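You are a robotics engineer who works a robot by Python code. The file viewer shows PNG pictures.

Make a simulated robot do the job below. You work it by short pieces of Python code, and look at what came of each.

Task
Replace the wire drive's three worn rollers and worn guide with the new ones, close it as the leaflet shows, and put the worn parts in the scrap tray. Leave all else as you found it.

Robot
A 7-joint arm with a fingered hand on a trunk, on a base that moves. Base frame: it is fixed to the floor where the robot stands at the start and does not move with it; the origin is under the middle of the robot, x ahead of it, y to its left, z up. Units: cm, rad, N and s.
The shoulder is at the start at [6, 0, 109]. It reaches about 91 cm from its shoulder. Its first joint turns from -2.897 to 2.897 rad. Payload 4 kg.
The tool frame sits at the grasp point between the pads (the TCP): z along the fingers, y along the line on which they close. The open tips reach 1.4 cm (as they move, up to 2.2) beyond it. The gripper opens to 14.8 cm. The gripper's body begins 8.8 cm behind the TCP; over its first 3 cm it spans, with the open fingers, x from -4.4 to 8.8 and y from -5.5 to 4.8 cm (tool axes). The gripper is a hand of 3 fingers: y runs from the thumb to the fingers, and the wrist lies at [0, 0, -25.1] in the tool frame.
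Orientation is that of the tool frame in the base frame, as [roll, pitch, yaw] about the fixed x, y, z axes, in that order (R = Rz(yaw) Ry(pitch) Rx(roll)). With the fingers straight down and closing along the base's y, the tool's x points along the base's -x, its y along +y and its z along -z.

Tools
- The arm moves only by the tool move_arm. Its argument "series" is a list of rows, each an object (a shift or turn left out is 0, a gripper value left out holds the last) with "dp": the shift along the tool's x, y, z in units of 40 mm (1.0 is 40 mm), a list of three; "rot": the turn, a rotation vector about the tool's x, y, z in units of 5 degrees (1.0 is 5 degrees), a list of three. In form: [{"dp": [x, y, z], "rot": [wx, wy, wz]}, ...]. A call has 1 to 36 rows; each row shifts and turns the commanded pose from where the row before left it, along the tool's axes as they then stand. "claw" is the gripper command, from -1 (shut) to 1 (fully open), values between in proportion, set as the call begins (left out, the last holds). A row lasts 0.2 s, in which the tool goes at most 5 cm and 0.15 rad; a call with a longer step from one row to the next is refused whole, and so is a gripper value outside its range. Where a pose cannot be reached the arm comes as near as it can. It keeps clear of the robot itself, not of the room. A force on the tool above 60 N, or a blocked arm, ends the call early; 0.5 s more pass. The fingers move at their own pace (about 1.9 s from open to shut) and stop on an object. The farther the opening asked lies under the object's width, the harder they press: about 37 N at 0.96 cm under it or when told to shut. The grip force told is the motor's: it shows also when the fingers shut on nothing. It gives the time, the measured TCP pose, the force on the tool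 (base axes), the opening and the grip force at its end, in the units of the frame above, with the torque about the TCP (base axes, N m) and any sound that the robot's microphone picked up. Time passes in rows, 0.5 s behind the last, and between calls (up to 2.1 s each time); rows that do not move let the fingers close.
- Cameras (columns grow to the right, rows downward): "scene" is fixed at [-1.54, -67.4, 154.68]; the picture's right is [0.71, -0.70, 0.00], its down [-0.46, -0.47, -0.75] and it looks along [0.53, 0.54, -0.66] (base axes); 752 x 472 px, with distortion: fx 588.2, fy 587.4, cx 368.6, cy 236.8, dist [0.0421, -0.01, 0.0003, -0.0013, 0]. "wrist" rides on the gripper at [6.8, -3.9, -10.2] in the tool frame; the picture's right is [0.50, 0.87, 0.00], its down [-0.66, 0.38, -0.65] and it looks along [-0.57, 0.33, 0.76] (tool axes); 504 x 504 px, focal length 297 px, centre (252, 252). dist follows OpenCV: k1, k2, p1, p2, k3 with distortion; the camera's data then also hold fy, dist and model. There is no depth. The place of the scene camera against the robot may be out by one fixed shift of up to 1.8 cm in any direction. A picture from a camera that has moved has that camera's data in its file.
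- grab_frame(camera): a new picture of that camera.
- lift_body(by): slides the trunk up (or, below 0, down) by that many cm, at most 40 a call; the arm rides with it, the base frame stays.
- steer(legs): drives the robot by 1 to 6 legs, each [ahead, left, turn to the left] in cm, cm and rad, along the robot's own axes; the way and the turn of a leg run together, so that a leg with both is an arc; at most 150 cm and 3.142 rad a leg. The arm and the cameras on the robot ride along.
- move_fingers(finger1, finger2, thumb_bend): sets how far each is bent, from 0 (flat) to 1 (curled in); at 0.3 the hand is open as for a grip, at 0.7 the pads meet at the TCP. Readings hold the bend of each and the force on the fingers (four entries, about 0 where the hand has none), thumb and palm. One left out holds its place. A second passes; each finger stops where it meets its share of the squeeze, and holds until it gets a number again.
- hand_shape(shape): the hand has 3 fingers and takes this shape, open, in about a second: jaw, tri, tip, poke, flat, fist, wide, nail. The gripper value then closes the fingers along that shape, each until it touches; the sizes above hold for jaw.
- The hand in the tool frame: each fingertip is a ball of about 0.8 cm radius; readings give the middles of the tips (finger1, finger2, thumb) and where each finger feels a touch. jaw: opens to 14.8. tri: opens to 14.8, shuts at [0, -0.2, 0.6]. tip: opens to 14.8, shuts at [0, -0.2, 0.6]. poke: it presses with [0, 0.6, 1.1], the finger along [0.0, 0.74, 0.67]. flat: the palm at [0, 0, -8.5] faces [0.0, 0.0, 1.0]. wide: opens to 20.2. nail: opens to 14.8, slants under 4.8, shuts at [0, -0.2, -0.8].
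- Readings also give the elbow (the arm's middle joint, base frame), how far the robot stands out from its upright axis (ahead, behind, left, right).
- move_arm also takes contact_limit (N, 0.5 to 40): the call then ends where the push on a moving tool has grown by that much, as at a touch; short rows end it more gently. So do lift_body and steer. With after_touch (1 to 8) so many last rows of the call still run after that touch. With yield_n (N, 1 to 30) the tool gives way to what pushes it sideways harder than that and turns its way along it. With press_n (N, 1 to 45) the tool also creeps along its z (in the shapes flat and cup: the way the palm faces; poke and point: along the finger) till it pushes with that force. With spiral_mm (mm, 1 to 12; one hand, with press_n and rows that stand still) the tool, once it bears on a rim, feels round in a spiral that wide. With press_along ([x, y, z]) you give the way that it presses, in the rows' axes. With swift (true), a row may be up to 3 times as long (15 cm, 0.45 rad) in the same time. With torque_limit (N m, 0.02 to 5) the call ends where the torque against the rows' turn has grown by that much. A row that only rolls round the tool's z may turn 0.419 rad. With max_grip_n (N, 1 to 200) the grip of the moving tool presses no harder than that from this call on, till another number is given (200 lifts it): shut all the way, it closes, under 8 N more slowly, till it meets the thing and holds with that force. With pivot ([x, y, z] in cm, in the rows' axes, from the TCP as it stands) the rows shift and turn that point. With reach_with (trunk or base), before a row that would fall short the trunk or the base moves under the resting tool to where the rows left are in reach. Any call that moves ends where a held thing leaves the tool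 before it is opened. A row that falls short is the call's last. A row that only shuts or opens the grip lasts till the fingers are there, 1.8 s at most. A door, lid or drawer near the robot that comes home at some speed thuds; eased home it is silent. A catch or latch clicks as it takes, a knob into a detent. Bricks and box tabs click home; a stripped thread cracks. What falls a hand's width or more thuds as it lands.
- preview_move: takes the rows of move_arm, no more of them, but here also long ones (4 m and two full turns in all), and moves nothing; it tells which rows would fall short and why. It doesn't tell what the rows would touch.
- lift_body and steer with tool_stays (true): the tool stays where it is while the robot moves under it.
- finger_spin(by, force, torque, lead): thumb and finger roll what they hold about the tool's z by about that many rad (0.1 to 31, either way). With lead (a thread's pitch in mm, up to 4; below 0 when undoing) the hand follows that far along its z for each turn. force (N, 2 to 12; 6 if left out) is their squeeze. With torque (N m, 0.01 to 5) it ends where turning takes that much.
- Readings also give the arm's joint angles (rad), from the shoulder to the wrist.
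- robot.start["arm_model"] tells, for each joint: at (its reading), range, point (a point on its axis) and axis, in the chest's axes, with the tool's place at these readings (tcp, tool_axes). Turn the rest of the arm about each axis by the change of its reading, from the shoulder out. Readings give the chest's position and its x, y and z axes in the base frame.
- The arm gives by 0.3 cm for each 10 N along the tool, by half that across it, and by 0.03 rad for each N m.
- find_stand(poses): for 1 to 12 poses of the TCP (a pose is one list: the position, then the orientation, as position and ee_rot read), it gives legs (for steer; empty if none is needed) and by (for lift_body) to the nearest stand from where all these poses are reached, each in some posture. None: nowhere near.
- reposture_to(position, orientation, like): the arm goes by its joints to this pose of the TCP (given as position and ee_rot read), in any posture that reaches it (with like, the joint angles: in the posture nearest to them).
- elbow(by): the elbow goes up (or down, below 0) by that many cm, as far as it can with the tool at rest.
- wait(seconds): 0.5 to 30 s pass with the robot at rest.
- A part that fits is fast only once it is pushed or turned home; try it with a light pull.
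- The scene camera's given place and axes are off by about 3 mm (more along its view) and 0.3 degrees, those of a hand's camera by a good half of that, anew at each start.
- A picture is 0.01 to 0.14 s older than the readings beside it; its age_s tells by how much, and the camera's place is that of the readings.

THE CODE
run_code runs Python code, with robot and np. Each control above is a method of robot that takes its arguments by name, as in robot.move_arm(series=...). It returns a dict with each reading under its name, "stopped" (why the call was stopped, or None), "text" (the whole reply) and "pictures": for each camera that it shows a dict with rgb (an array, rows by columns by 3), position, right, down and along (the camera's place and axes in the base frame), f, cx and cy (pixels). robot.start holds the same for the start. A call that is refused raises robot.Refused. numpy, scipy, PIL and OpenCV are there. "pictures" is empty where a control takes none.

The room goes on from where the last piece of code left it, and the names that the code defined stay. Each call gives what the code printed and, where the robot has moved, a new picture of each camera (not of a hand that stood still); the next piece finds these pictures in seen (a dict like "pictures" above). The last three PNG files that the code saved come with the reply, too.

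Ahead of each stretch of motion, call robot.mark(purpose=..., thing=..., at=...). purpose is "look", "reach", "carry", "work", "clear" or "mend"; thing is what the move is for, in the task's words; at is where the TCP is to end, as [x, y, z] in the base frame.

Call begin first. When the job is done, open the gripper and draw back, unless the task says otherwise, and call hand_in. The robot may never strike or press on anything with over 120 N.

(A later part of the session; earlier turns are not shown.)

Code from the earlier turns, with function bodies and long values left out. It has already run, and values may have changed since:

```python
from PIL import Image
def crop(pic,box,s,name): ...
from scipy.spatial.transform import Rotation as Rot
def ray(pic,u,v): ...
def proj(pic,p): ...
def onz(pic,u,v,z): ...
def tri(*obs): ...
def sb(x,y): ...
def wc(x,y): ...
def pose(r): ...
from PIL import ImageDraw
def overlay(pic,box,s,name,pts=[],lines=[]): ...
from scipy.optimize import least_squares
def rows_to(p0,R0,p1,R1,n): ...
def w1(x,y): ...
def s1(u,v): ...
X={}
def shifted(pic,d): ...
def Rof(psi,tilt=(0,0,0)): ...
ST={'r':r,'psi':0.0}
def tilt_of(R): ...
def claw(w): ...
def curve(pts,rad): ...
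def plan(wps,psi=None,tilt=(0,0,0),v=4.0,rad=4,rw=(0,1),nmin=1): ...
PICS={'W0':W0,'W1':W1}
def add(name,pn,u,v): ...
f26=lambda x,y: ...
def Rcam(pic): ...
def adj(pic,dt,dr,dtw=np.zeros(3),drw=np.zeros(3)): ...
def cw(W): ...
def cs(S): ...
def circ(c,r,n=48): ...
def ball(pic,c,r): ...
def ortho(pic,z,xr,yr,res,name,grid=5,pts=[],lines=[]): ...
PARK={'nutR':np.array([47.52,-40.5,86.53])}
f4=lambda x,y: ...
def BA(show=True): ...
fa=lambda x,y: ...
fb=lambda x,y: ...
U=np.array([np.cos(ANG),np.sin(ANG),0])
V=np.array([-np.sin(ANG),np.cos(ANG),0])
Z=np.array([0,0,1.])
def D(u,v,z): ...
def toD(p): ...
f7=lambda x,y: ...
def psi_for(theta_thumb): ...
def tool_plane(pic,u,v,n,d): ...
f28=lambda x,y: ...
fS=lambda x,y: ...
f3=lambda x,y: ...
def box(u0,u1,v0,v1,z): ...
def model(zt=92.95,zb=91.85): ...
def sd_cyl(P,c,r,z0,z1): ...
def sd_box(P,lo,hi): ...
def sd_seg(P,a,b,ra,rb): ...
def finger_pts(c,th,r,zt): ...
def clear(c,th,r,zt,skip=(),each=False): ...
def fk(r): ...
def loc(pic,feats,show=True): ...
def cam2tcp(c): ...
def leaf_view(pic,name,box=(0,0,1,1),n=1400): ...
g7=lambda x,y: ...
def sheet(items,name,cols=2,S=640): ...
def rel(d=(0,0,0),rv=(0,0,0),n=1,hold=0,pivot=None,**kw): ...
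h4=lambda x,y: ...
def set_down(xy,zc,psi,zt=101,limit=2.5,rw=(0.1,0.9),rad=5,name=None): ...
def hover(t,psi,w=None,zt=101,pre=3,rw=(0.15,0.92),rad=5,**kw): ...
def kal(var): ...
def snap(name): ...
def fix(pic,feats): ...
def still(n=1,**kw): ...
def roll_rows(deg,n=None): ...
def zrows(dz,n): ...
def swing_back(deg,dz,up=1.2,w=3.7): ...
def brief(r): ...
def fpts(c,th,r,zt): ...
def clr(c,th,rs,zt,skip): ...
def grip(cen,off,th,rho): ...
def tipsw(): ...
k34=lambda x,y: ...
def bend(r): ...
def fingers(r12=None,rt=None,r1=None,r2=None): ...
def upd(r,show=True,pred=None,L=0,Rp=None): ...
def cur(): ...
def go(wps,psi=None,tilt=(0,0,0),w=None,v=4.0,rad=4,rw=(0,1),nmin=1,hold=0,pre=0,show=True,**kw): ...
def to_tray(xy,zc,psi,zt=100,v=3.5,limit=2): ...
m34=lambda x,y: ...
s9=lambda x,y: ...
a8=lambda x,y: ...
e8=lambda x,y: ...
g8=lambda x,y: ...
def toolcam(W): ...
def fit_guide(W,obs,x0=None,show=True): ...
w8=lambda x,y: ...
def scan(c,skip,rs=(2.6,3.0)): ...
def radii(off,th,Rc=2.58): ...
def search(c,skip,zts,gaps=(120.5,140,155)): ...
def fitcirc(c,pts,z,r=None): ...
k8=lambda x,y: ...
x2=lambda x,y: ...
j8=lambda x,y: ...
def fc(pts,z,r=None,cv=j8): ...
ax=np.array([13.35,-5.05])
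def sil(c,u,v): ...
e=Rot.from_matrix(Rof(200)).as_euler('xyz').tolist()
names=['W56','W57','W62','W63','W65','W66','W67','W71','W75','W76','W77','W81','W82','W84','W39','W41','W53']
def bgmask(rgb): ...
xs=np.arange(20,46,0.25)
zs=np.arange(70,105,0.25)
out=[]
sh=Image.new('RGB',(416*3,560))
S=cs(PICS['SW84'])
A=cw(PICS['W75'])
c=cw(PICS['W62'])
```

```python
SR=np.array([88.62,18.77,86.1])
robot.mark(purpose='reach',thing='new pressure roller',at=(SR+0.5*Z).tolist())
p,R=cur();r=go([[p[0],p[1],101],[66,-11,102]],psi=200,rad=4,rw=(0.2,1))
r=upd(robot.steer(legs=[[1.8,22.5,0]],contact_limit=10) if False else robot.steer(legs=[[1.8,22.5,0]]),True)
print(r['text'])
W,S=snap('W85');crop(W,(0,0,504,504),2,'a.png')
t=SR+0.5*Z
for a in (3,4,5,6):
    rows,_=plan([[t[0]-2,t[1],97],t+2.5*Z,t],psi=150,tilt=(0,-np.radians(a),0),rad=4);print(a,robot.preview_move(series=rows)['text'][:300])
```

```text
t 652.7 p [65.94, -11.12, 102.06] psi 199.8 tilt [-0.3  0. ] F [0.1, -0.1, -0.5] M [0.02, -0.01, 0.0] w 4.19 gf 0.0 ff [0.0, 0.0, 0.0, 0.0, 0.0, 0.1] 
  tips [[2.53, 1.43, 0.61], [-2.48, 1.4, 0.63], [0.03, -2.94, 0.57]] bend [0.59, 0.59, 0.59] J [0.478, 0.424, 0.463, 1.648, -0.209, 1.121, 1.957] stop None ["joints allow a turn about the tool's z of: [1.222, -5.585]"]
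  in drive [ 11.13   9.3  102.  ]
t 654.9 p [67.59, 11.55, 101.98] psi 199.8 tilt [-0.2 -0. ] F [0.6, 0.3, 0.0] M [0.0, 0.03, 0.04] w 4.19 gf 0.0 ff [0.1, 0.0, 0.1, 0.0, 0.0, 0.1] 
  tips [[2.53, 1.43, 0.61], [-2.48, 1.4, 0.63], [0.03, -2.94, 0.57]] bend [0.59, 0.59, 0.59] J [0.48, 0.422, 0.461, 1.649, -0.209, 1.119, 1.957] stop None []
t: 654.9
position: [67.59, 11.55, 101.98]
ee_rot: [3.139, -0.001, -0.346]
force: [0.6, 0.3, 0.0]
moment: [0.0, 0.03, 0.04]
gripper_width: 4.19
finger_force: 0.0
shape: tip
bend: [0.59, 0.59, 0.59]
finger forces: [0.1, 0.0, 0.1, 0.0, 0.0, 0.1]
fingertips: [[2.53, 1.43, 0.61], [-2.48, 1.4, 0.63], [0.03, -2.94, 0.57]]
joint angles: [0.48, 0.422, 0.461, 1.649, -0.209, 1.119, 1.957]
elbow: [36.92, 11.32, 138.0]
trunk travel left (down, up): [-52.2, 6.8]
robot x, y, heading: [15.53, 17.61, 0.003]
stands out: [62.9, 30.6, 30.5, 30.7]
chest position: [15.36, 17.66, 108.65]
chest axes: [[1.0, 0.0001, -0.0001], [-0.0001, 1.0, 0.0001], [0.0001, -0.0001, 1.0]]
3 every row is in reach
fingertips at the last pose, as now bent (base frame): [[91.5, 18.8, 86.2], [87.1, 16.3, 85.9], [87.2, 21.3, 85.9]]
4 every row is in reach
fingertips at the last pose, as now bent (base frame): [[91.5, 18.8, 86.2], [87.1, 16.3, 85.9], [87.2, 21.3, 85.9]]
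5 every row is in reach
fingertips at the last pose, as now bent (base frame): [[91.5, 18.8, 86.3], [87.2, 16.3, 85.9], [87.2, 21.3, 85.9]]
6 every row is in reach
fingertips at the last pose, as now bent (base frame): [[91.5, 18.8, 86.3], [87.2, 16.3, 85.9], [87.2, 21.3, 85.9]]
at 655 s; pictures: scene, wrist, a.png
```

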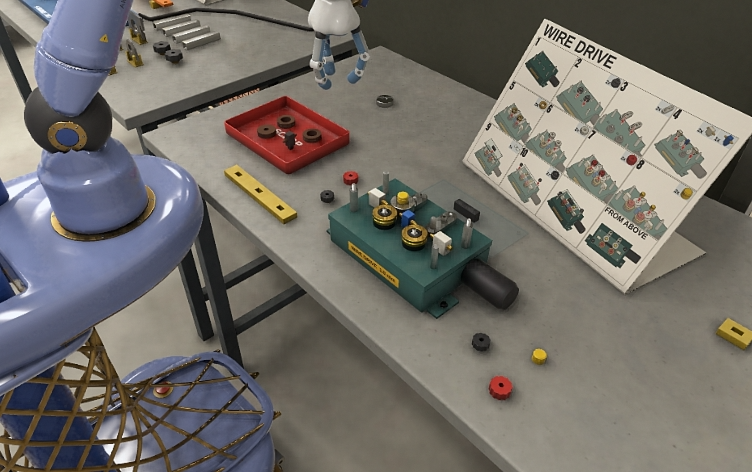

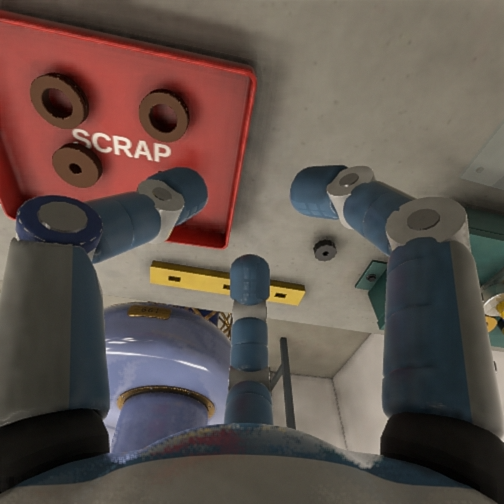

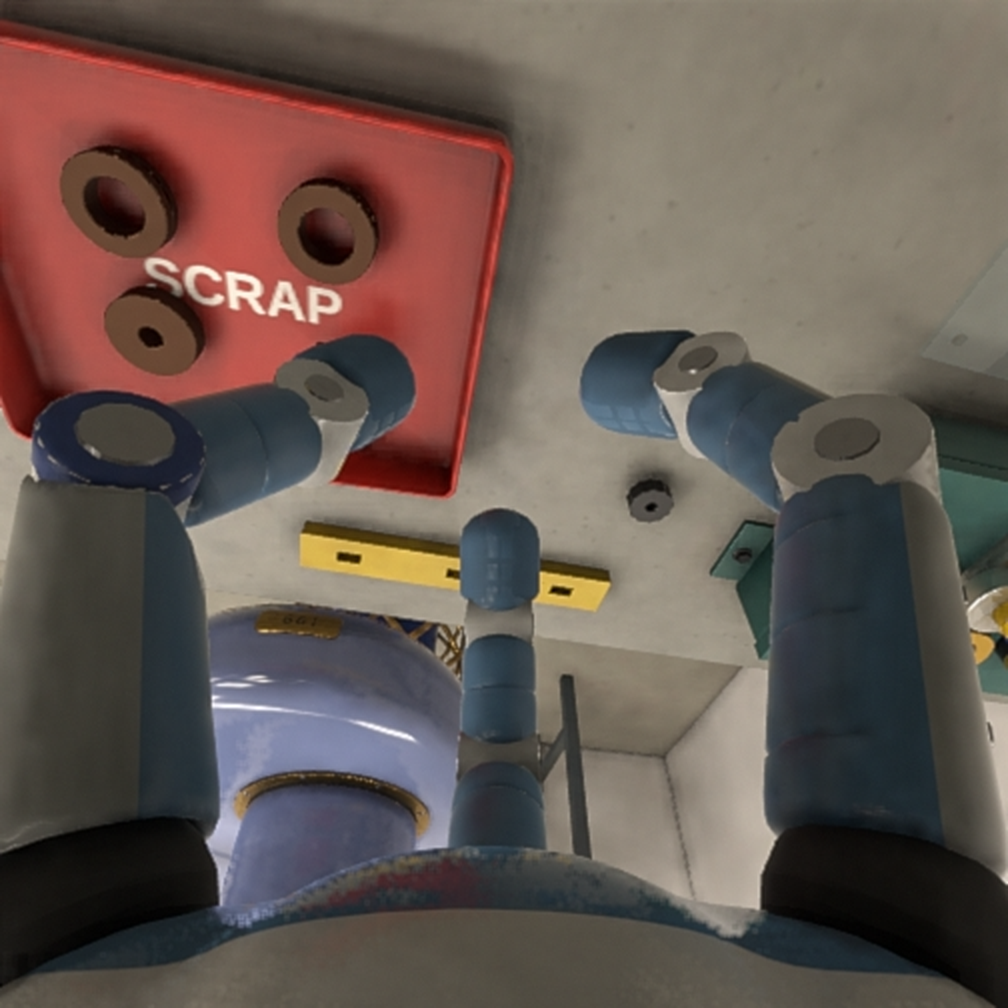

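```python
for a in (0,1.5,3):
    for dx in (0,0.5,1,1.5):
        t=SR+0.5*Z+[dx,0,0]
        rows,_=plan([[t[0]-2,t[1],95],t+2.5*Z,t],psi=150,tilt=(0,-np.radians(a),0),rad=4);print(a,dx,robot.preview_move(series=rows)['text'].split('\n')[0][:150])
```

```text
0 0 would fall short: row 8 (row 8: the arm is stretched; short by 1.9 cm and 0.052 rad; no clear posture reaches the last pose from here; it does with th
0 0.5 would fall short: row 8 (row 8: the arm is stretched; short by 3.5 cm and 0.105 rad; no clear posture reaches the last pose from here; it does with th
0 1 would fall short: row 7, 8 (row 7: the arm is stretched; short by 0.7 cm and 0.017 rad; no clear posture reaches the last pose from here; it does with
0 1.5 would fall short: row 7, 8 (row 7: the arm is stretched; short by 1.3 cm and 0.035 rad; no clear posture reaches the last pose from here; it does with
1.5 0 would fall short: row 9 (row 9: the arm is stretched; short by 1.9 cm and 0.052 rad; no clear posture reaches the last pose from here; it does with th
1.5 0.5 would fall short: row 8 (row 8: the arm is stretched; short by 1.8 cm and 0.052 rad; no clear posture reaches the last pose from here; it does with th
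1.5 1 would fall short: row 8 (row 8: the arm is stretched; short by 3.4 cm and 0.105 rad; no clear posture reaches the last pose from here; it does with th
1.5 1.5 would fall short: row 7, 8 (row 7: the arm is stretched; short by 0.6 cm and 0.017 rad; no clear posture reaches the last pose from here; it does with
3 0 every row is in reach
3 0.5 every row is in reach
3 1 would fall short: row 8 (row 8: the arm is stretched; short by 1.3 cm and 0.035 rad; no clear posture reaches the last pose from here; it does with th
3 1.5 would fall short: row 8 (row 8: the arm is stretched; short by 3.2 cm and 0.087 rad; no clear posture reaches the last pose from here; it does with th
at 655 s; pictures: scene, wrist
```

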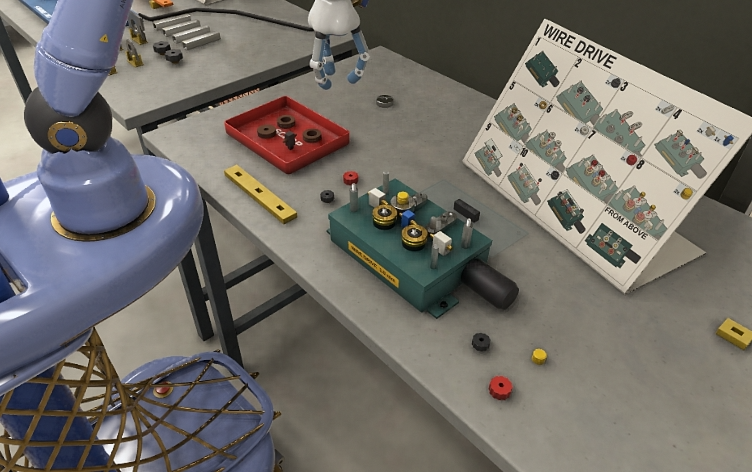

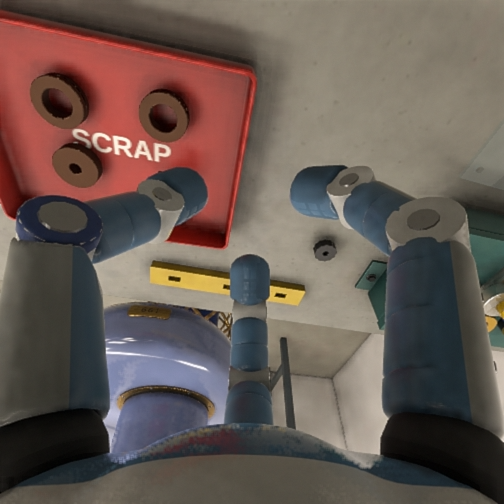

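```python
TL=np.array([0,-np.radians(4),0])
t=SR+np.array([-0.2,0,3.2])
r=go([[t[0]-2.5,t[1],94.5],t],psi=150,tilt=TL,w=5.3,rad=4,v=2.8,rw=(0,0.8))
W,S=snap('W86');overlay(cw(W),(130,120,380,320),4,'b.png',lines=[circ(SR,1.97),circ(SR,0.55)]);print(cam2tcp(cw(W))[0])
```

```text
t 658.5 p [88.4, 18.83, 89.4] psi 150.0 tilt [-0.1 -3.8] F [0.3, -0.2, 0.3] M [-0.03, -0.03, 0.01] w 5.29 gf 0.0 ff [0.0, 0.0, 0.0, 0.1, 0.0, 0.0] 
  tips [[2.98, 1.73, 0.68], [-2.98, 1.67, 0.65], [-0.05, -3.56, 0.58]] bend [0.56, 0.56, 0.56] J [0.103, 1.25, 0.483, 0.534, -0.475, 1.347, 1.189] stop None ["joints allow a turn about the tool's z of: [1.92, -4.189]"]
  in drive [31.95 40.32 89.37]
[88.40283778 18.85384263 89.37811959]
at 658 s; pictures: scene, wrist, b.png
```

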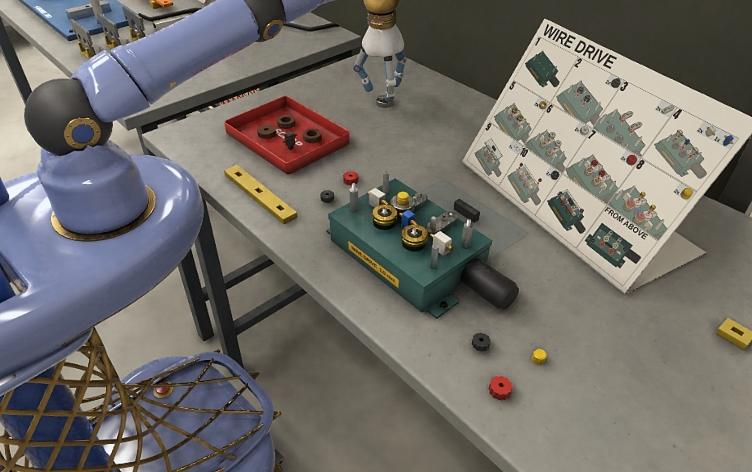

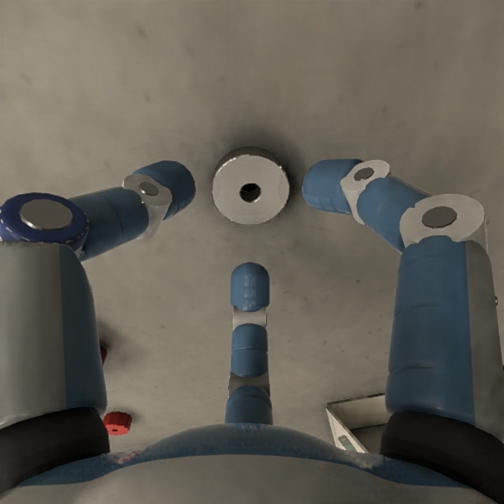

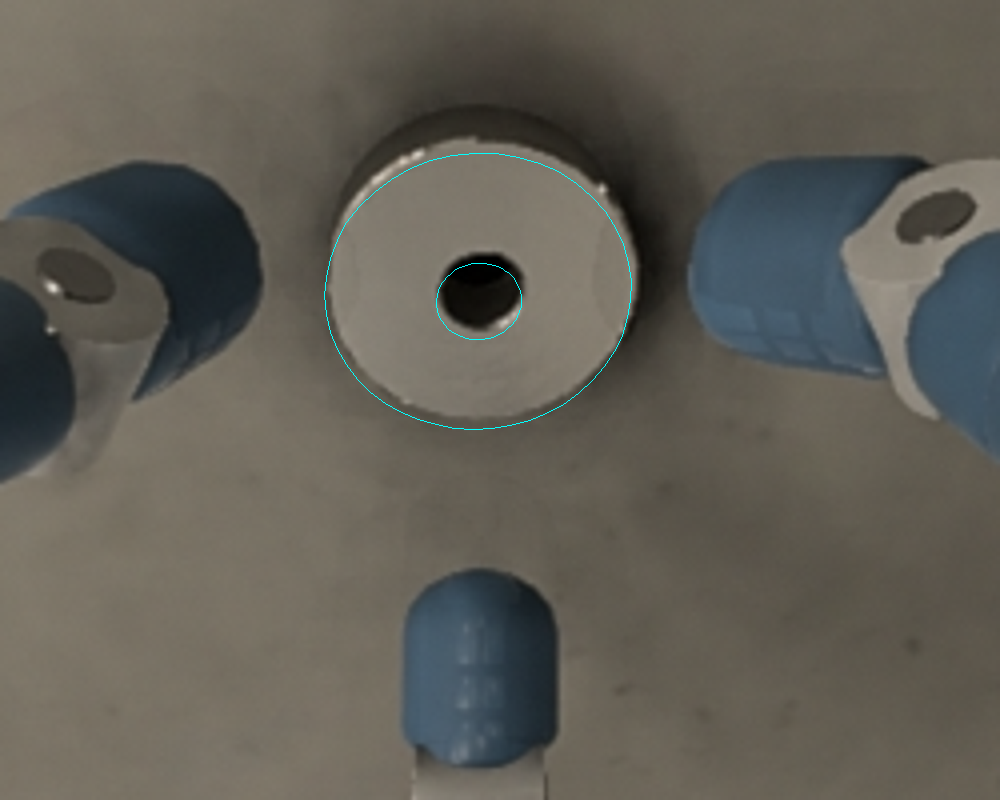

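```python
c=cw(PICS['W86']);SR=onz(c,*f4(482,291),86.1);print(SR)
t=SR+np.array([-0.04,0,0.42])
r=go([t],psi=150,tilt=TL,v=0.6,contact_limit=3)
if not r['stopped'] or ST['p'][2]<86.7:
    r=still(5,claw=claw(2.7),max_grip_n=13)
W,S=snap('W87');crop(W,(190,160,310,280),8,'c.png');print(cam2tcp(cw(W))[0],tipsw().round(2))
```

```text
[88.73427926 18.89038647 86.1       ]
t 660.7 p [88.68, 18.89, 86.65] psi 150.0 tilt [-0.1 -3.8] F [0.3, -0.1, 1.2] M [-0.02, 0.0, 0.03] w 5.34 gf 0.1 ff [0.0, 0.7, 0.0, 0.0, 0.4, 0.0] 
  tips [[2.98, 1.73, 0.68], [-2.98, 1.67, 0.65], [0.01, -3.4, 0.61]] bend [0.56, 0.56, 0.56] J [0.089, 1.306, 0.471, 0.503, -0.475, 1.319, 1.183] stop stopped in row 7: the force on the tool changed by as much as was asked; the commanded pose now lies on the row's line, as far along as the tool got ['touch: [-, [-3.15, 1.28, 1.48], [-0.55, -3.69, 1.49]]', "joints allow a turn about the tool's z of: [1.92, -4.189]", "stopped in row 7: the force on the tool changed by as much as was asked; the commanded pose now lies on the row's line, as far along as the tool got"]
  in drive [32.22 40.46 86.59]
t 661.9 p [88.69, 18.91, 86.62] psi 150.0 tilt [-0.1 -3.8] F [-0.8, 0.1, -0.2] M [0.0, 0.03, -0.01] w 3.71 gf 11.7 ff [8.7, 8.9, 0.1, 0.0, 9.0, 0.0] 
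  tips [[2.14, 1.13, 0.47], [-2.21, 1.24, 0.53], [0.0, -2.39, 0.56]] bend [0.61, 0.61, 0.6] J [0.091, 1.306, 0.471, 0.504, -0.475, 1.318, 1.183] stop None ['mean force: [-0.35, -0.07, 0.53]', 'touch: [[1.68, 0.91, 0.51], [-1.7, 1.01, 0.51], [-0.03, -1.88, 0.47]]', "joints allow a turn about the tool's z of: [1.92, -4.189]"]
[88.85326119 19.00777164 86.58574642] [[91.21 19.03 86.26]
 [87.51 16.76 85.96]
 [87.61 21.   85.93]]
at 662 s; pictures: scene, wrist, c.png
```

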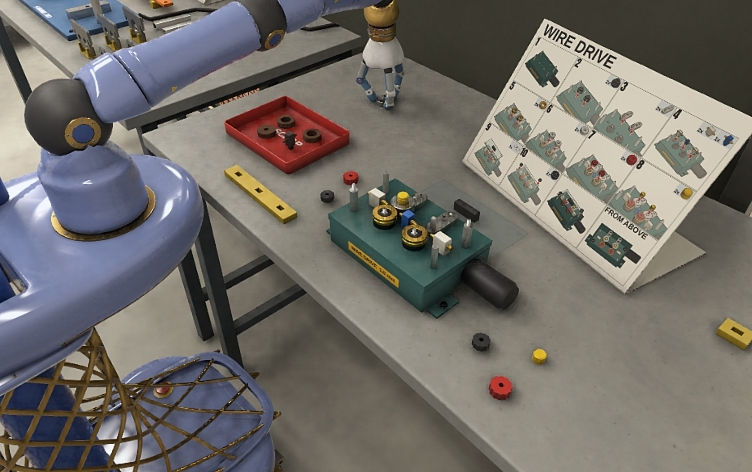

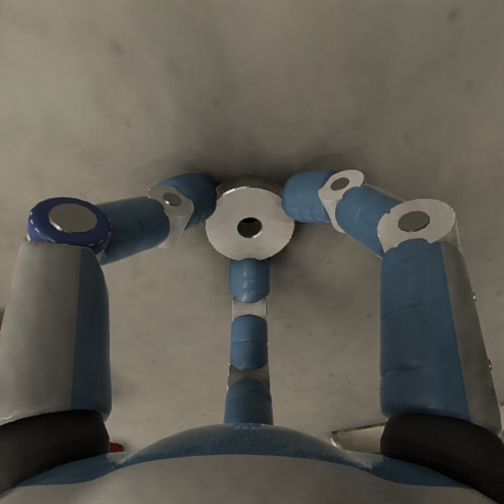

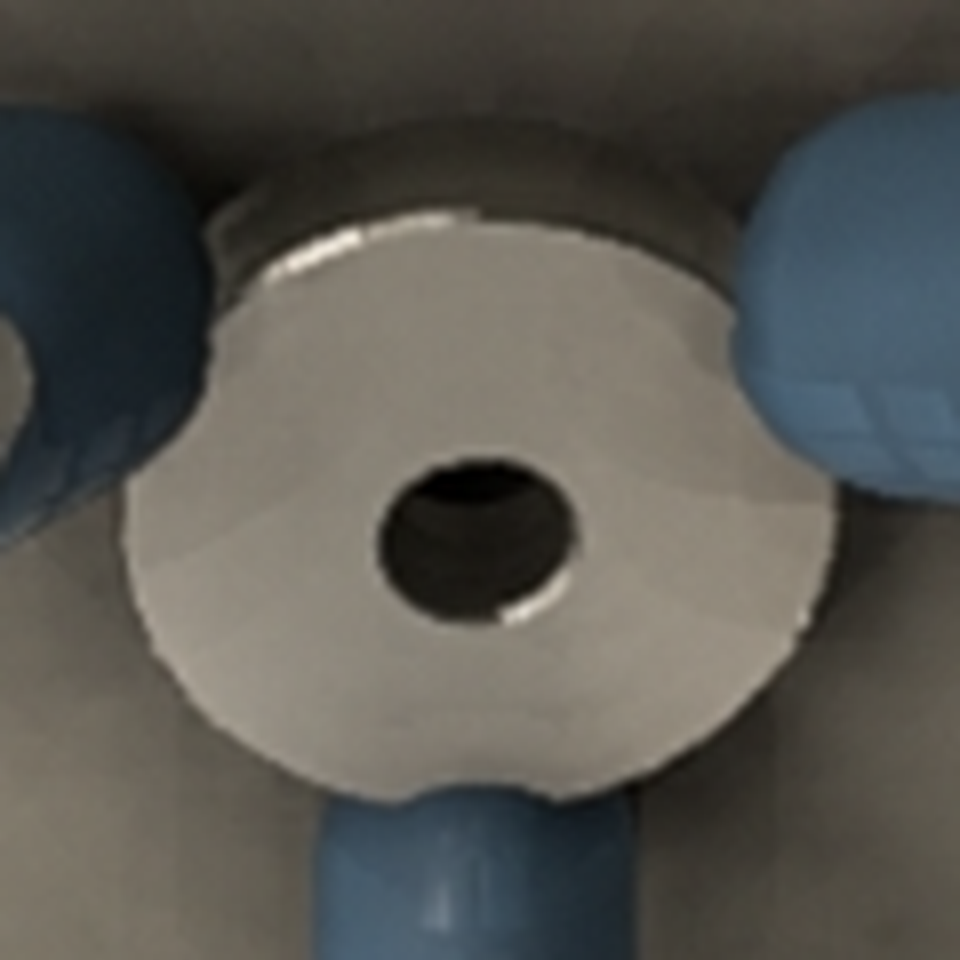

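```python
robot.mark(purpose='carry',thing='new pressure roller',at=D(2.06,-3.41,94.8).tolist())
TL2=Rot.from_euler('z',21,degrees=True).apply(TL)
p,R=cur();r=go([p+np.array([-0.5,0,3.5]),[80,13,99],[58.2,-2.6,101]],psi=129,tilt=TL2,rad=3,v=3.2,rw=(0.15,1))
print(r['gripper_width'],r['finger forces'])
if not r['stopped']:
    r=upd(robot.steer(legs=[[-2.05,-20.6,0]]),True)
    W,S=snap('W88');crop(W,(0,0,504,504),2,'a.png');crop(W,(190,160,310,280),8,'b.png');print(toD(ST['p']),r['text'][-250:])
```

```text
t 665.6 p [58.06, -2.48, 101.04] psi 129.1 tilt [ 1.1 -3.9] F [-0.1, -0.2, -1.0] M [0.02, 0.03, -0.01] w 3.84 gf 13.4 ff [9.7, 10.3, 0.1, 0.0, 9.6, 0.0] 
  tips [[2.14, 1.13, 0.47], [-2.21, 1.24, 0.53], [0.0, -2.39, 0.56]] bend [0.61, 0.61, 0.6] J [1.129, 0.302, 0.705, 1.902, -0.178, 0.962, 0.328] stop None ['touch: [[1.71, 0.99, 0.49], [-1.69, 0.97, 0.45], [0.01, -1.9, 0.48]]', "joints allow a turn about the tool's z of: [2.793, -4.189]"]
  in drive [  2.84  17.44 101.02]
3.84 [9.7, 10.3, 0.1, 0.0, 9.6, 0.0]
t 667.5 p [55.96, -23.23, 100.95] psi 129.4 tilt [ 1.1 -3.9] F [0.5, -0.5, -1.8] M [-0.04, 0.01, 0.0] w 3.79 gf 12.4 ff [10.6, 10.5, 0.0, 0.0, 9.3, 0.0] 
  tips [[2.14, 1.13, 0.47], [-2.21, 1.24, 0.53], [0.03, -2.55, 0.53]] bend [0.62, 0.61, 0.6] J [1.127, 0.305, 0.703, 1.897, -0.18, 0.963, 0.33] stop None ['touch: [[1.71, 0.95, 0.43], [-1.74, 1.02, 0.53], [-0.01, -1.84, 0.46]]']
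[  1.88494276  -3.42020659 101.06014321] 7]
trunk travel left (down, up): [-52.2, 6.8]
robot x, y, heading: [13.23, -2.85, -0.001]
stands out: [49.2, 32.4, 30.6, 29.5]
chest position: [13.25, -2.93, 108.76]
chest axes: [[1.0, -0.0031, -0.0001], [0.0031, 1.0, -0.0004], [0.0001, 0.0004, 1.0]]
at 667 s; pictures: scene, wrist, a.png, b.png
```

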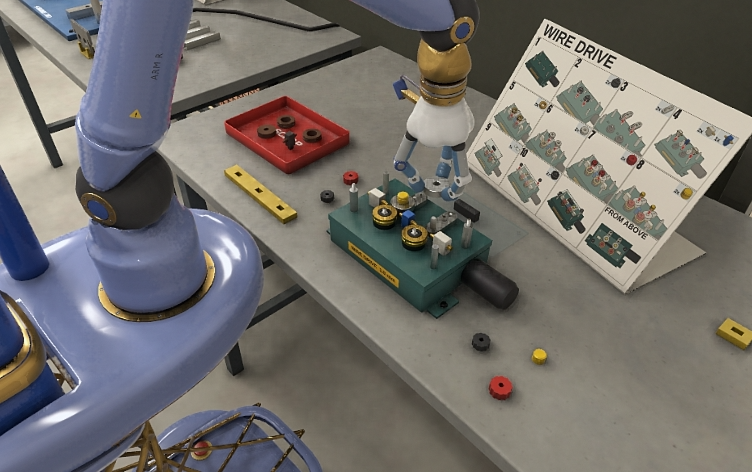

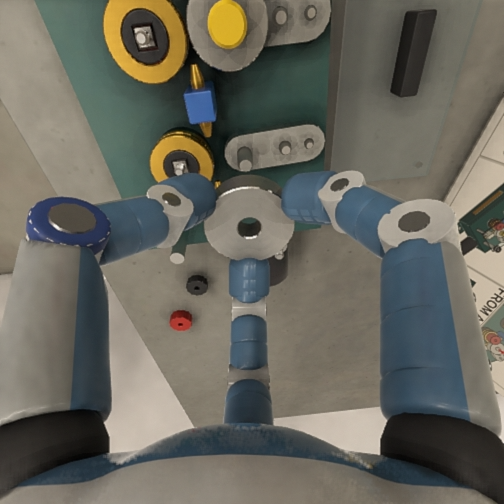

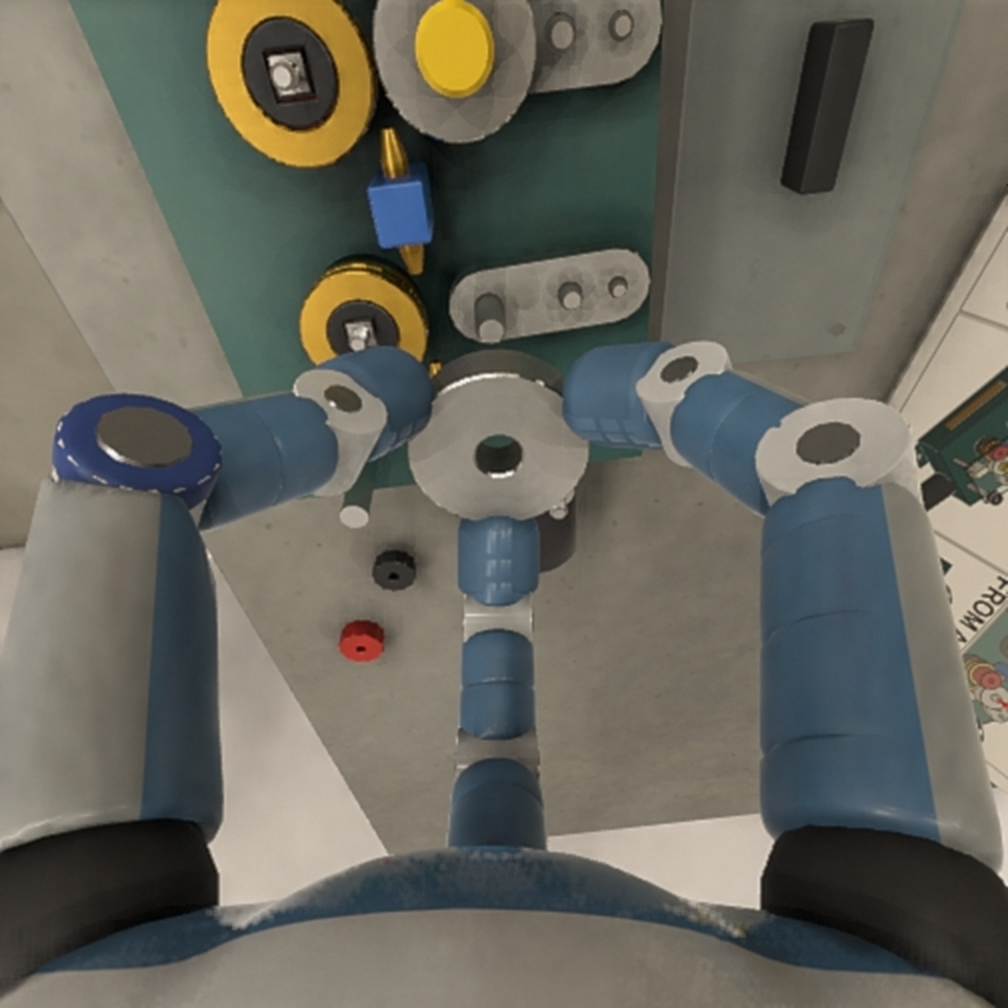

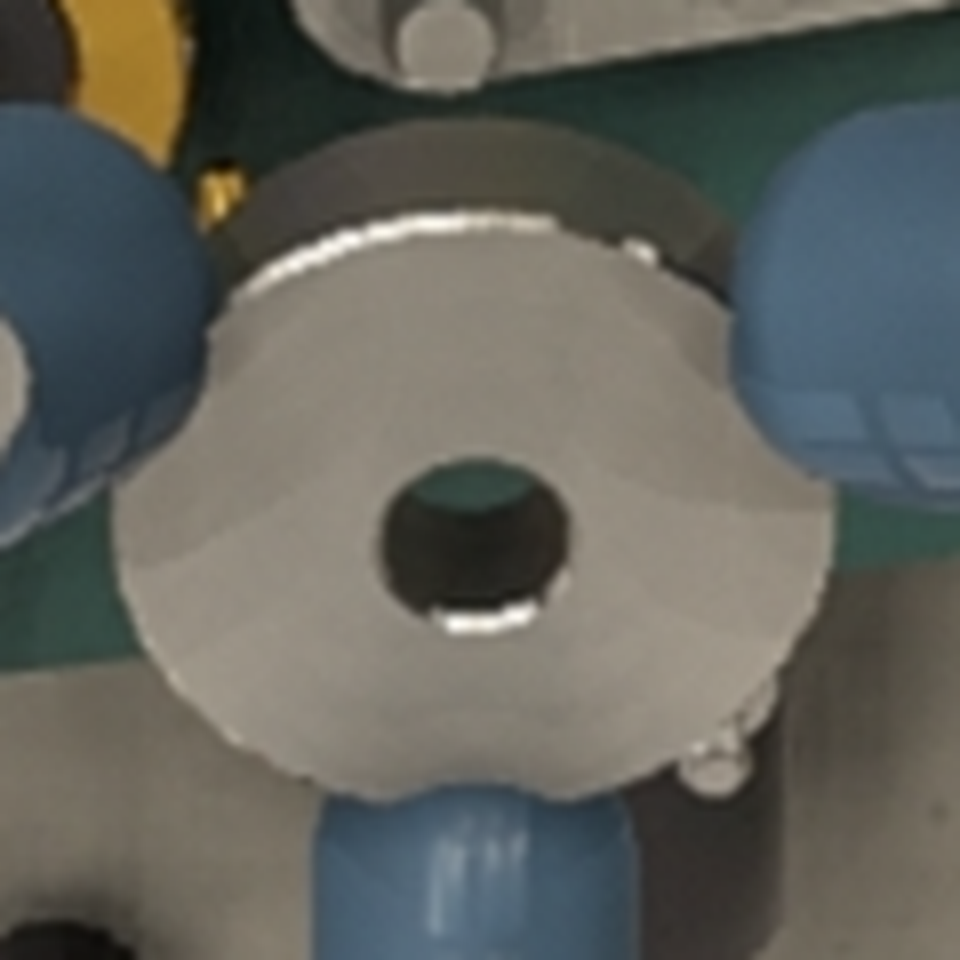

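```python
W=PICS['W88']
c=fix(W,[(X['axR'],j8(446,45)),(X['sL'],x2(283,75)),(X['postNR'],x2(354,517)),(X['studR'],j8(716,772)),(X['yelL'],x2(454,48))])
def fit_roller(c,sets,z0,Ro=1.97,Ri=0.55,H=1.24,show=True):
    def f(x):
        n=Rot.from_rotvec([x[3],x[4],0]).apply(Z);out=[]
        for key,pts in sets.items():
            r={'o':Ro,'i':Ri}[key[0]];m=x[:3]-(H*n if key[1]=='l' else 0)
            for k in pts:
                o,d=ray(c,*j8(*k));q=o+d*((m-o)@n)/(d@n);out.append((np.linalg.norm(q-m)-r)/0.015)
        return np.r_[out,(x[2]-z0)/0.05,x[3:]/0.15]
    p,_=cam2tcp(c);o=least_squares(f,[p[0],p[1],z0,0,0]);x=o.x;n=Rot.from_rotvec([x[3],x[4],0]).apply(Z)
    if show: print('top',toD(x[:3]).round(2),'low',toD(x[:3]-H*n).round(2),'tilt',np.degrees(x[3:]).round(1),'rel tcp',(x[:3]-p).round(2),'rms',np.sqrt((o.fun**2).mean()).round(2))
    return x[:3]-H*n,x
c87=cw(PICS['W87'])
fit_roller(c87,{'ot':[(123,520),(155,650),(250,755),(700,755),(800,640),(838,520),(480,215),(300,260),(650,255)],'it':[(378,545),(410,480),(480,457),(550,480),(580,540),(550,600),(480,626),(410,605)],'il':[(415,487),(470,503),(535,482)],'ol':[(300,165),(390,127),(490,117),(600,140),(690,190)]},86.1)
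p,R=cam2tcp(c)
low,xr=fit_roller(c,{'ot':[(112,530),(160,670),(245,750),(700,745),(800,635),(835,520),(480,213),(300,255),(650,255)],'it':[(378,548),(405,485),(480,457),(545,480),(572,545),(545,608),(480,633),(410,610)],'il':[(412,492),(470,516),(538,487)],'ol':[(280,172),(380,128),(470,115),(590,135),(690,190)]},p[2]-0.49)
print(toD(onz(c,*j8(446,45),93.88)).round(2),toD(p).round(2))
```

```text
loc [ 0.02 -0.   -0.15] [0.07 0.07 0.08] res [-0.2 -1.1 -0.9 -0.3  0.   0.2  0.5 -0.5  0.6  1.7]
tcp in drive [  1.88  -3.49 101.  ] was [  1.88  -3.42 101.06] aim [  1.88  -3.49 101.  ]
top [32.43 40.47 86.12] low [32.45 40.43 84.88] tilt [-1.7 -0.9] rel tcp [ 0.05 -0.1  -0.47] rms 1.13
top [  1.94  -3.54 100.55] low [ 1.97 -3.59 99.31] tilt [-2.3 -1.3] rel tcp [ 0.06 -0.06 -0.44] rms 1.09
[ 2.07 -3.48 93.88] [  1.88  -3.49 101.  ]
at 667 s; pictures: none, as the robot has not moved
```

```python
p,R=cur();t=p+0.11*U+0.10*V;t[2]=95.9
r=go([t],psi=129,tilt=TL2,v=1.2,contact_limit=2.5)
W,S=snap('W89');crop(W,(0,0,504,504),2,'a.png');crop(W,(190,160,310,280),8,'b.png');crop(S,(405,195,465,245),16,'c.png')
```

```text
t 669.9 p [56.01, -23.26, 95.87] psi 128.8 tilt [ 1.2 -3.8] F [-0.4, 0.8, -1.5] M [-0.01, 0.03, -0.01] w 3.79 gf 12.8 ff [10.7, 10.0, 0.0, 0.0, 9.6, 0.1] 
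  tips [[2.14, 1.13, 0.47], [-2.21, 1.24, 0.53], [0.03, -2.55, 0.53]] bend [0.62, 0.61, 0.6] J [1.073, 0.387, 0.653, 1.965, -0.25, 0.827, 0.379] stop None ['touch: [[1.65, 0.93, 0.47], [-1.62, 0.92, 0.53], [0.01, -1.92, 0.54]]', "joints allow a turn about the tool's z of: [2.967, -4.014]"]
  in drive [ 1.96 -3.36 95.92]
at 670 s; pictures: scene, wrist, a.png, b.png, c.png
```

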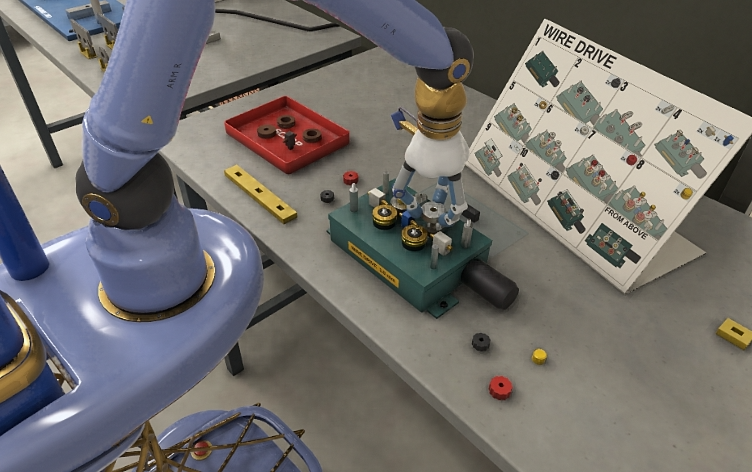

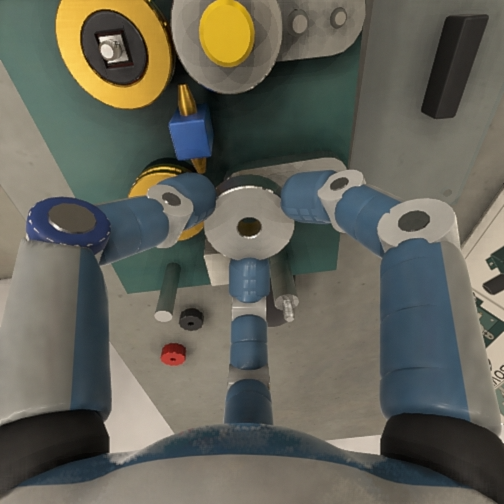

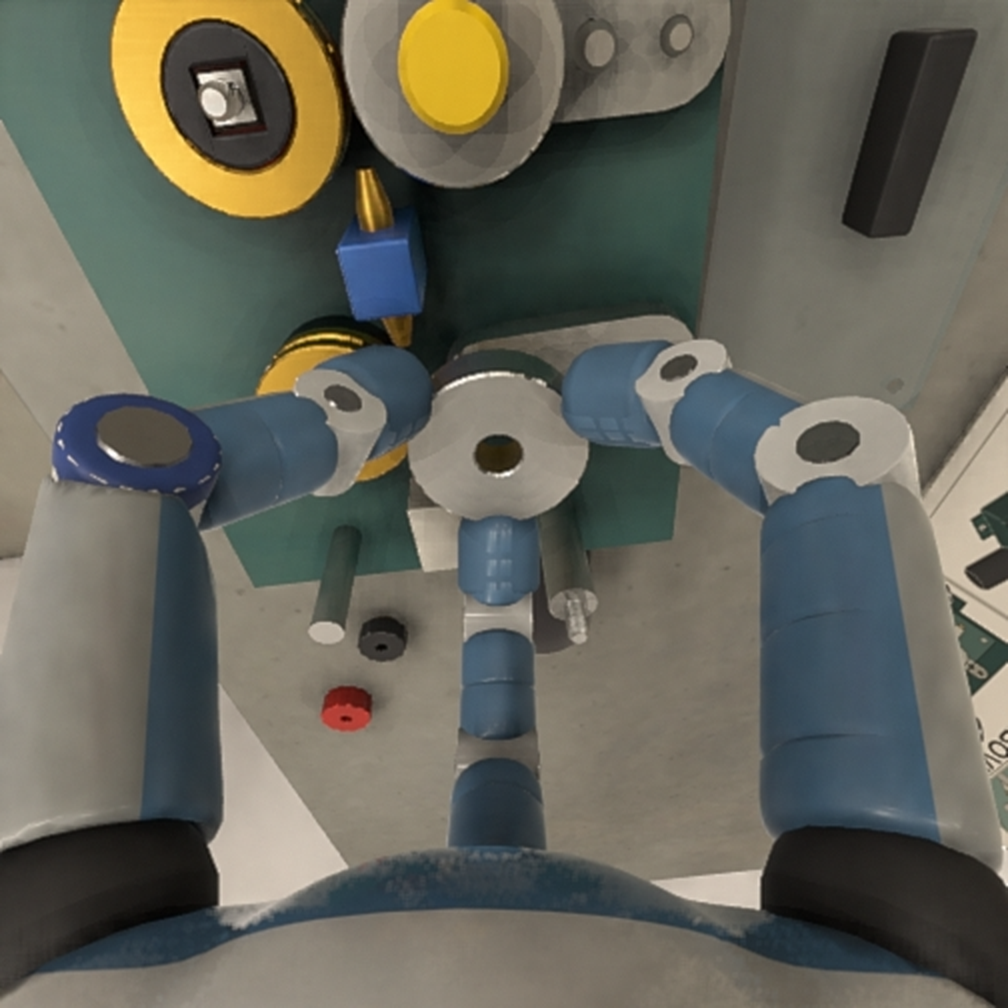

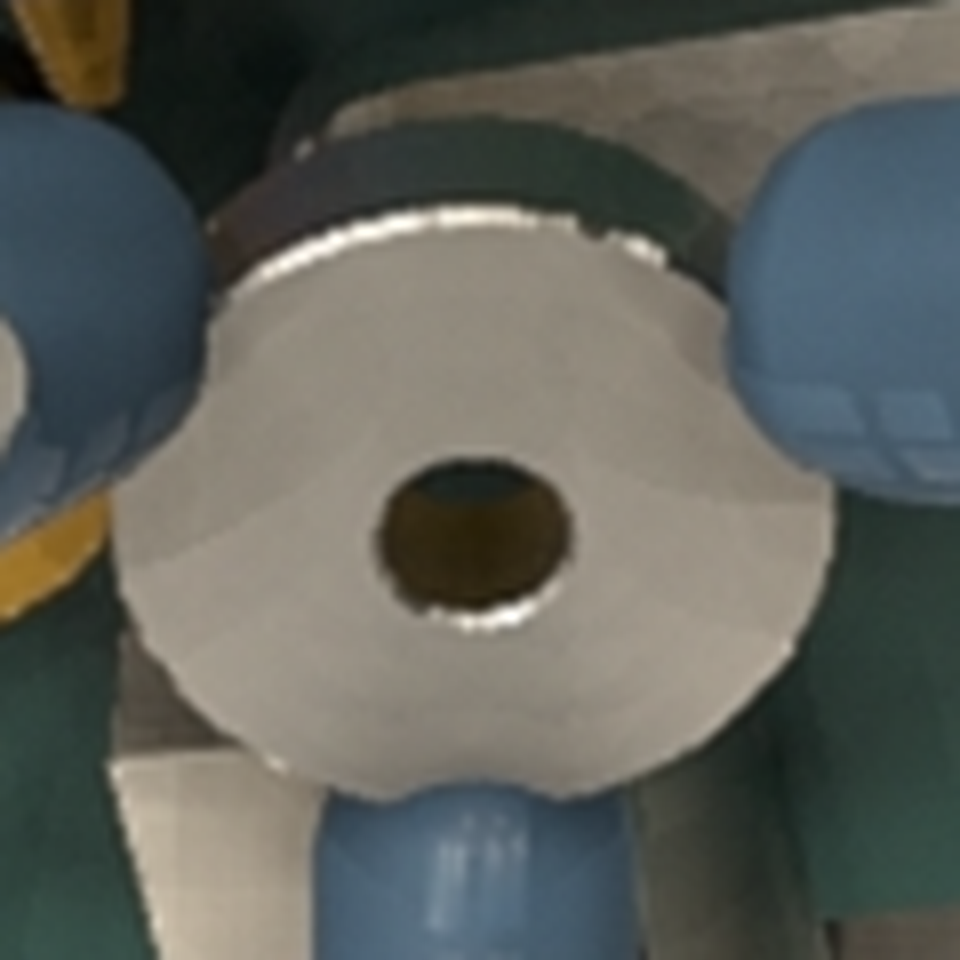

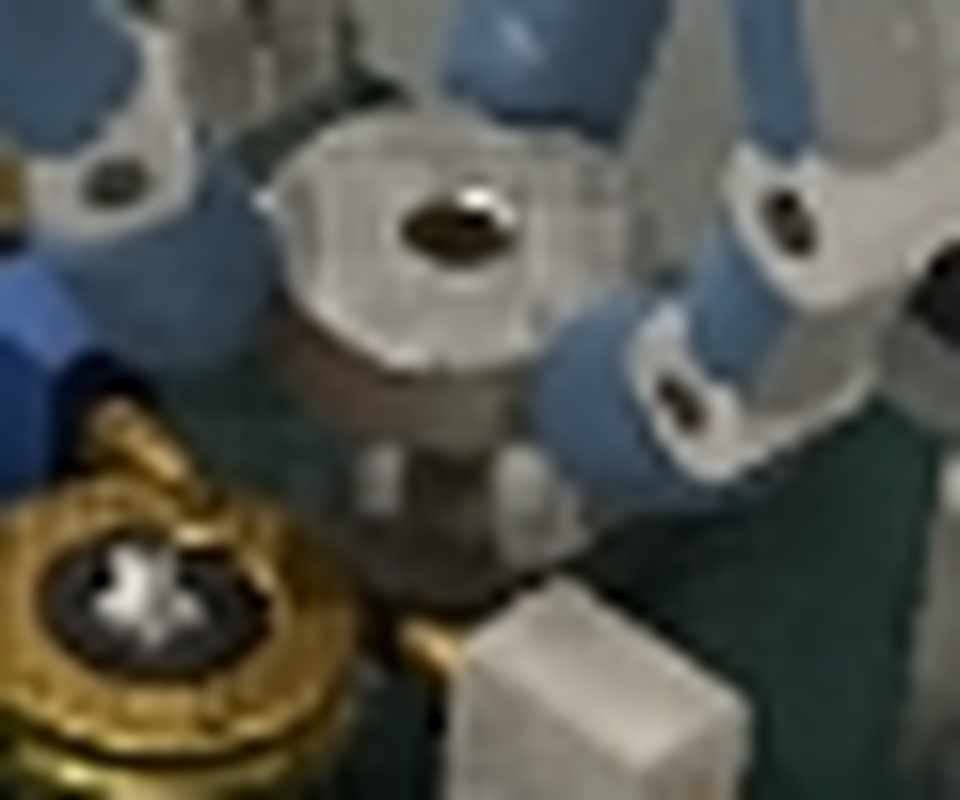

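```python
W=PICS['W89']
c88=c
L88={k:onz(c88,*uv,X[k][2]) for k,uv in [('sL',x2(283,75)),('postNR',x2(354,517)),('studR',j8(716,772)),('yelL',x2(454,48)),('axR',j8(446,45))]}
c=fix(W,[(L88['sL'],x2(216,101)),(L88['postNR'],x2(326,632)),(L88['studR'],x2(578,636)),(L88['yelL'],x2(451,66))])
p,R=cam2tcp(c)
low,xr=fit_roller(c,{'ot':[(112,530),(160,668),(245,750),(700,742),(800,632),(835,520),(480,208),(300,250),(650,250)],'it':[(376,545),(405,483),(480,455),(545,478),(574,543),(545,605),(480,630),(410,607)],'il':[(415,488),(470,505),(535,484)],'ol':[(280,170),(380,126),(470,113),(590,133),(690,188)]},p[2]-0.47)
print('axle',toD(L88['axR']).round(2))
print('reference (worn roller on the axle, W59): TCP-frame place of the bore', onz(toolcam(PICS['W59']),*f4(468,427),0.47).round(2),' new', onz(toolcam(W),*j8(476,543),0.47).round(2))
```

```text
loc [-0.05 -0.08 -0.07] [ 0.09 -0.   -0.02] res [-0.4 -0.2 -0.  -0.4  0.2 -0.1  0.3  0.5]
tcp in drive [ 1.96 -3.39 95.96] was [ 1.98 -3.34 95.96] aim [ 1.98 -3.39 95.93]
top [ 2.03 -3.42 95.52] low [ 2.05 -3.45 94.28] tilt [-1.5 -1.2] rel tcp [ 0.06 -0.03 -0.44] rms 1.06
axle [ 2.07 -3.48 93.88]
reference (worn roller on the axle, W59): TCP-frame place of the bore [-0.03 -0.06  0.47]  new [-0.03  0.07  0.47]
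at 670 s; pictures: none, as the robot has not moved
```

```python
p,R=cur();t=p+0.02*U-0.02*V;t2=t.copy();t[2]=p[2]-0.1;t2[2]=94.65
r=go([t,t2],psi=129,tilt=TL2,v=0.2,rad=0.03,contact_limit=2.5)
W,S=snap('W90');crop(W,(190,160,310,280),8,'a.png')
```

```text
t 671.9 p [56.24, -23.25, 94.68] psi 128.8 tilt [ 1.7 -3.4] F [0.4, -0.3, -1.4] M [0.02, 0.0, 0.0] w 3.79 gf 13.3 ff [10.6, 10.0, 0.1, 0.0, 9.7, 0.0] 
  tips [[2.14, 1.13, 0.47], [-2.21, 1.24, 0.53], [0.03, -2.55, 0.53]] bend [0.62, 0.61, 0.6] J [1.058, 0.415, 0.637, 1.97, -0.267, 0.806, 0.391] stop None ['touch: [[1.74, 0.88, 0.38], [-1.69, 1.02, 0.51], [-0.05, -1.94, 0.48]]', "joints allow a turn about the tool's z of: [3.665, -4.014]"]
  in drive [ 2.11 -3.35 94.71]
at 672 s; pictures: scene, wrist, a.png
```

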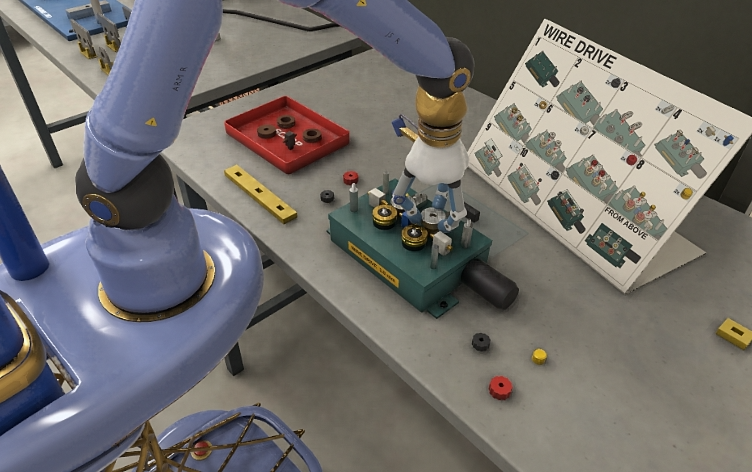

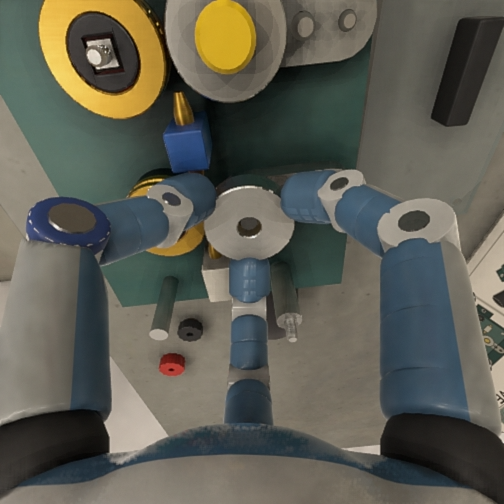

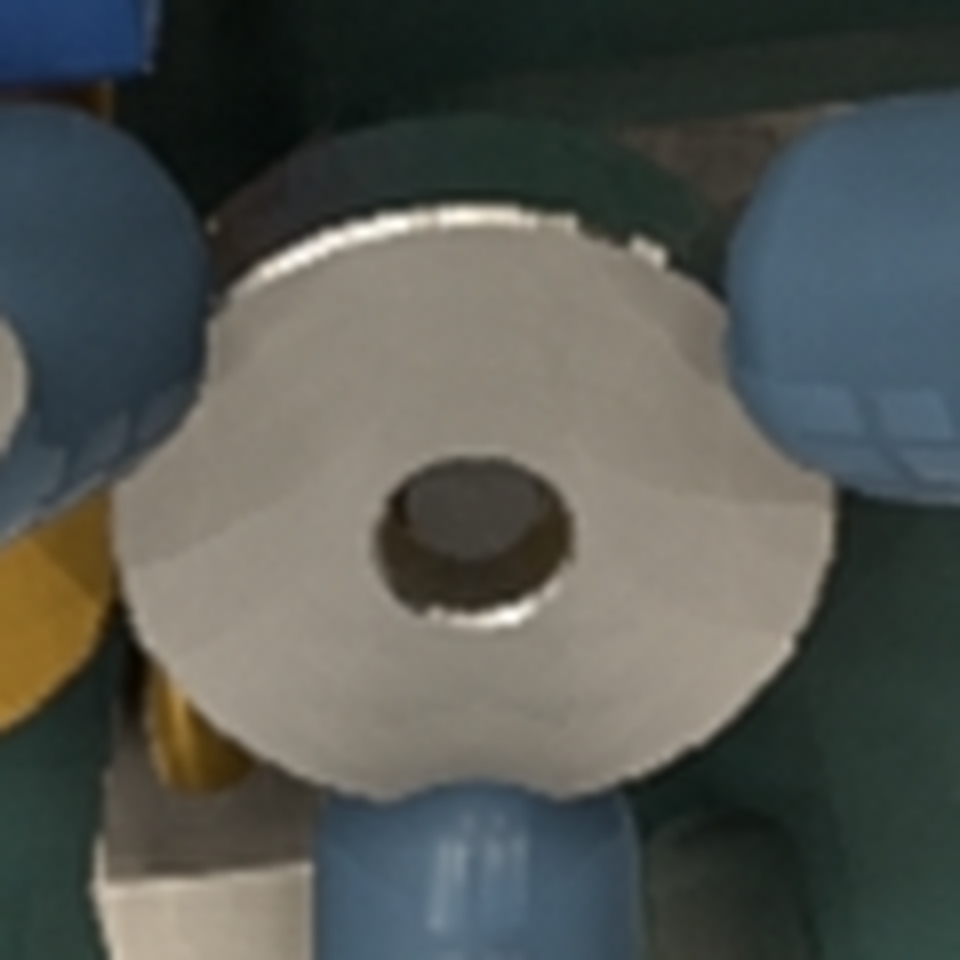

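```python
robot.mark(purpose='clear',thing='new pressure roller',at=D(2.06,-3.41,100).tolist())
r=still(3,claw=claw(4.45))
W,S=snap('W91');crop(W,(130,120,380,320),4,'a.png')
KRp=PARK['knobR'];print(KRp)
for n in ('W79','W89'): print(n,proj(cw(PICS[n]),np.array([43.5,-46.85,86.22])))
print(tri((cw(PICS['W79']),202.3,338.3),(cw(PICS['W89']),*x2(346,718)),(cs(PICS['SW89']),501,384.5)))
```

```text
t 673.5 p [56.24, -23.25, 94.66] psi 128.8 tilt [ 1.7 -3.4] F [0.1, 0.6, -0.1] M [-0.01, 0.01, 0.03] w 4.33 gf 0.0 ff [0.1, 0.1, 0.1, 0.0, 0.1, 0.0] 
  tips [[2.57, 1.45, 0.64], [-2.59, 1.48, 0.63], [0.01, -2.95, 0.6]] bend [0.58, 0.58, 0.58] J [1.058, 0.415, 0.637, 1.97, -0.267, 0.805, 0.391] stop None ['mean force: [-0.15, -0.06, -0.29]', "joints allow a turn about the tool's z of: [3.665, -4.014]"]
[ 43.47760575 -46.85139578  86.59194334]
W79 [202.98205558 334.87607112]
W89 [172.32751515 358.94526349]
(array([ 43.49, -46.76,  86.33]), [0.13, 0.11, 0.06])
at 673 s; pictures: scene, wrist, a.png
```

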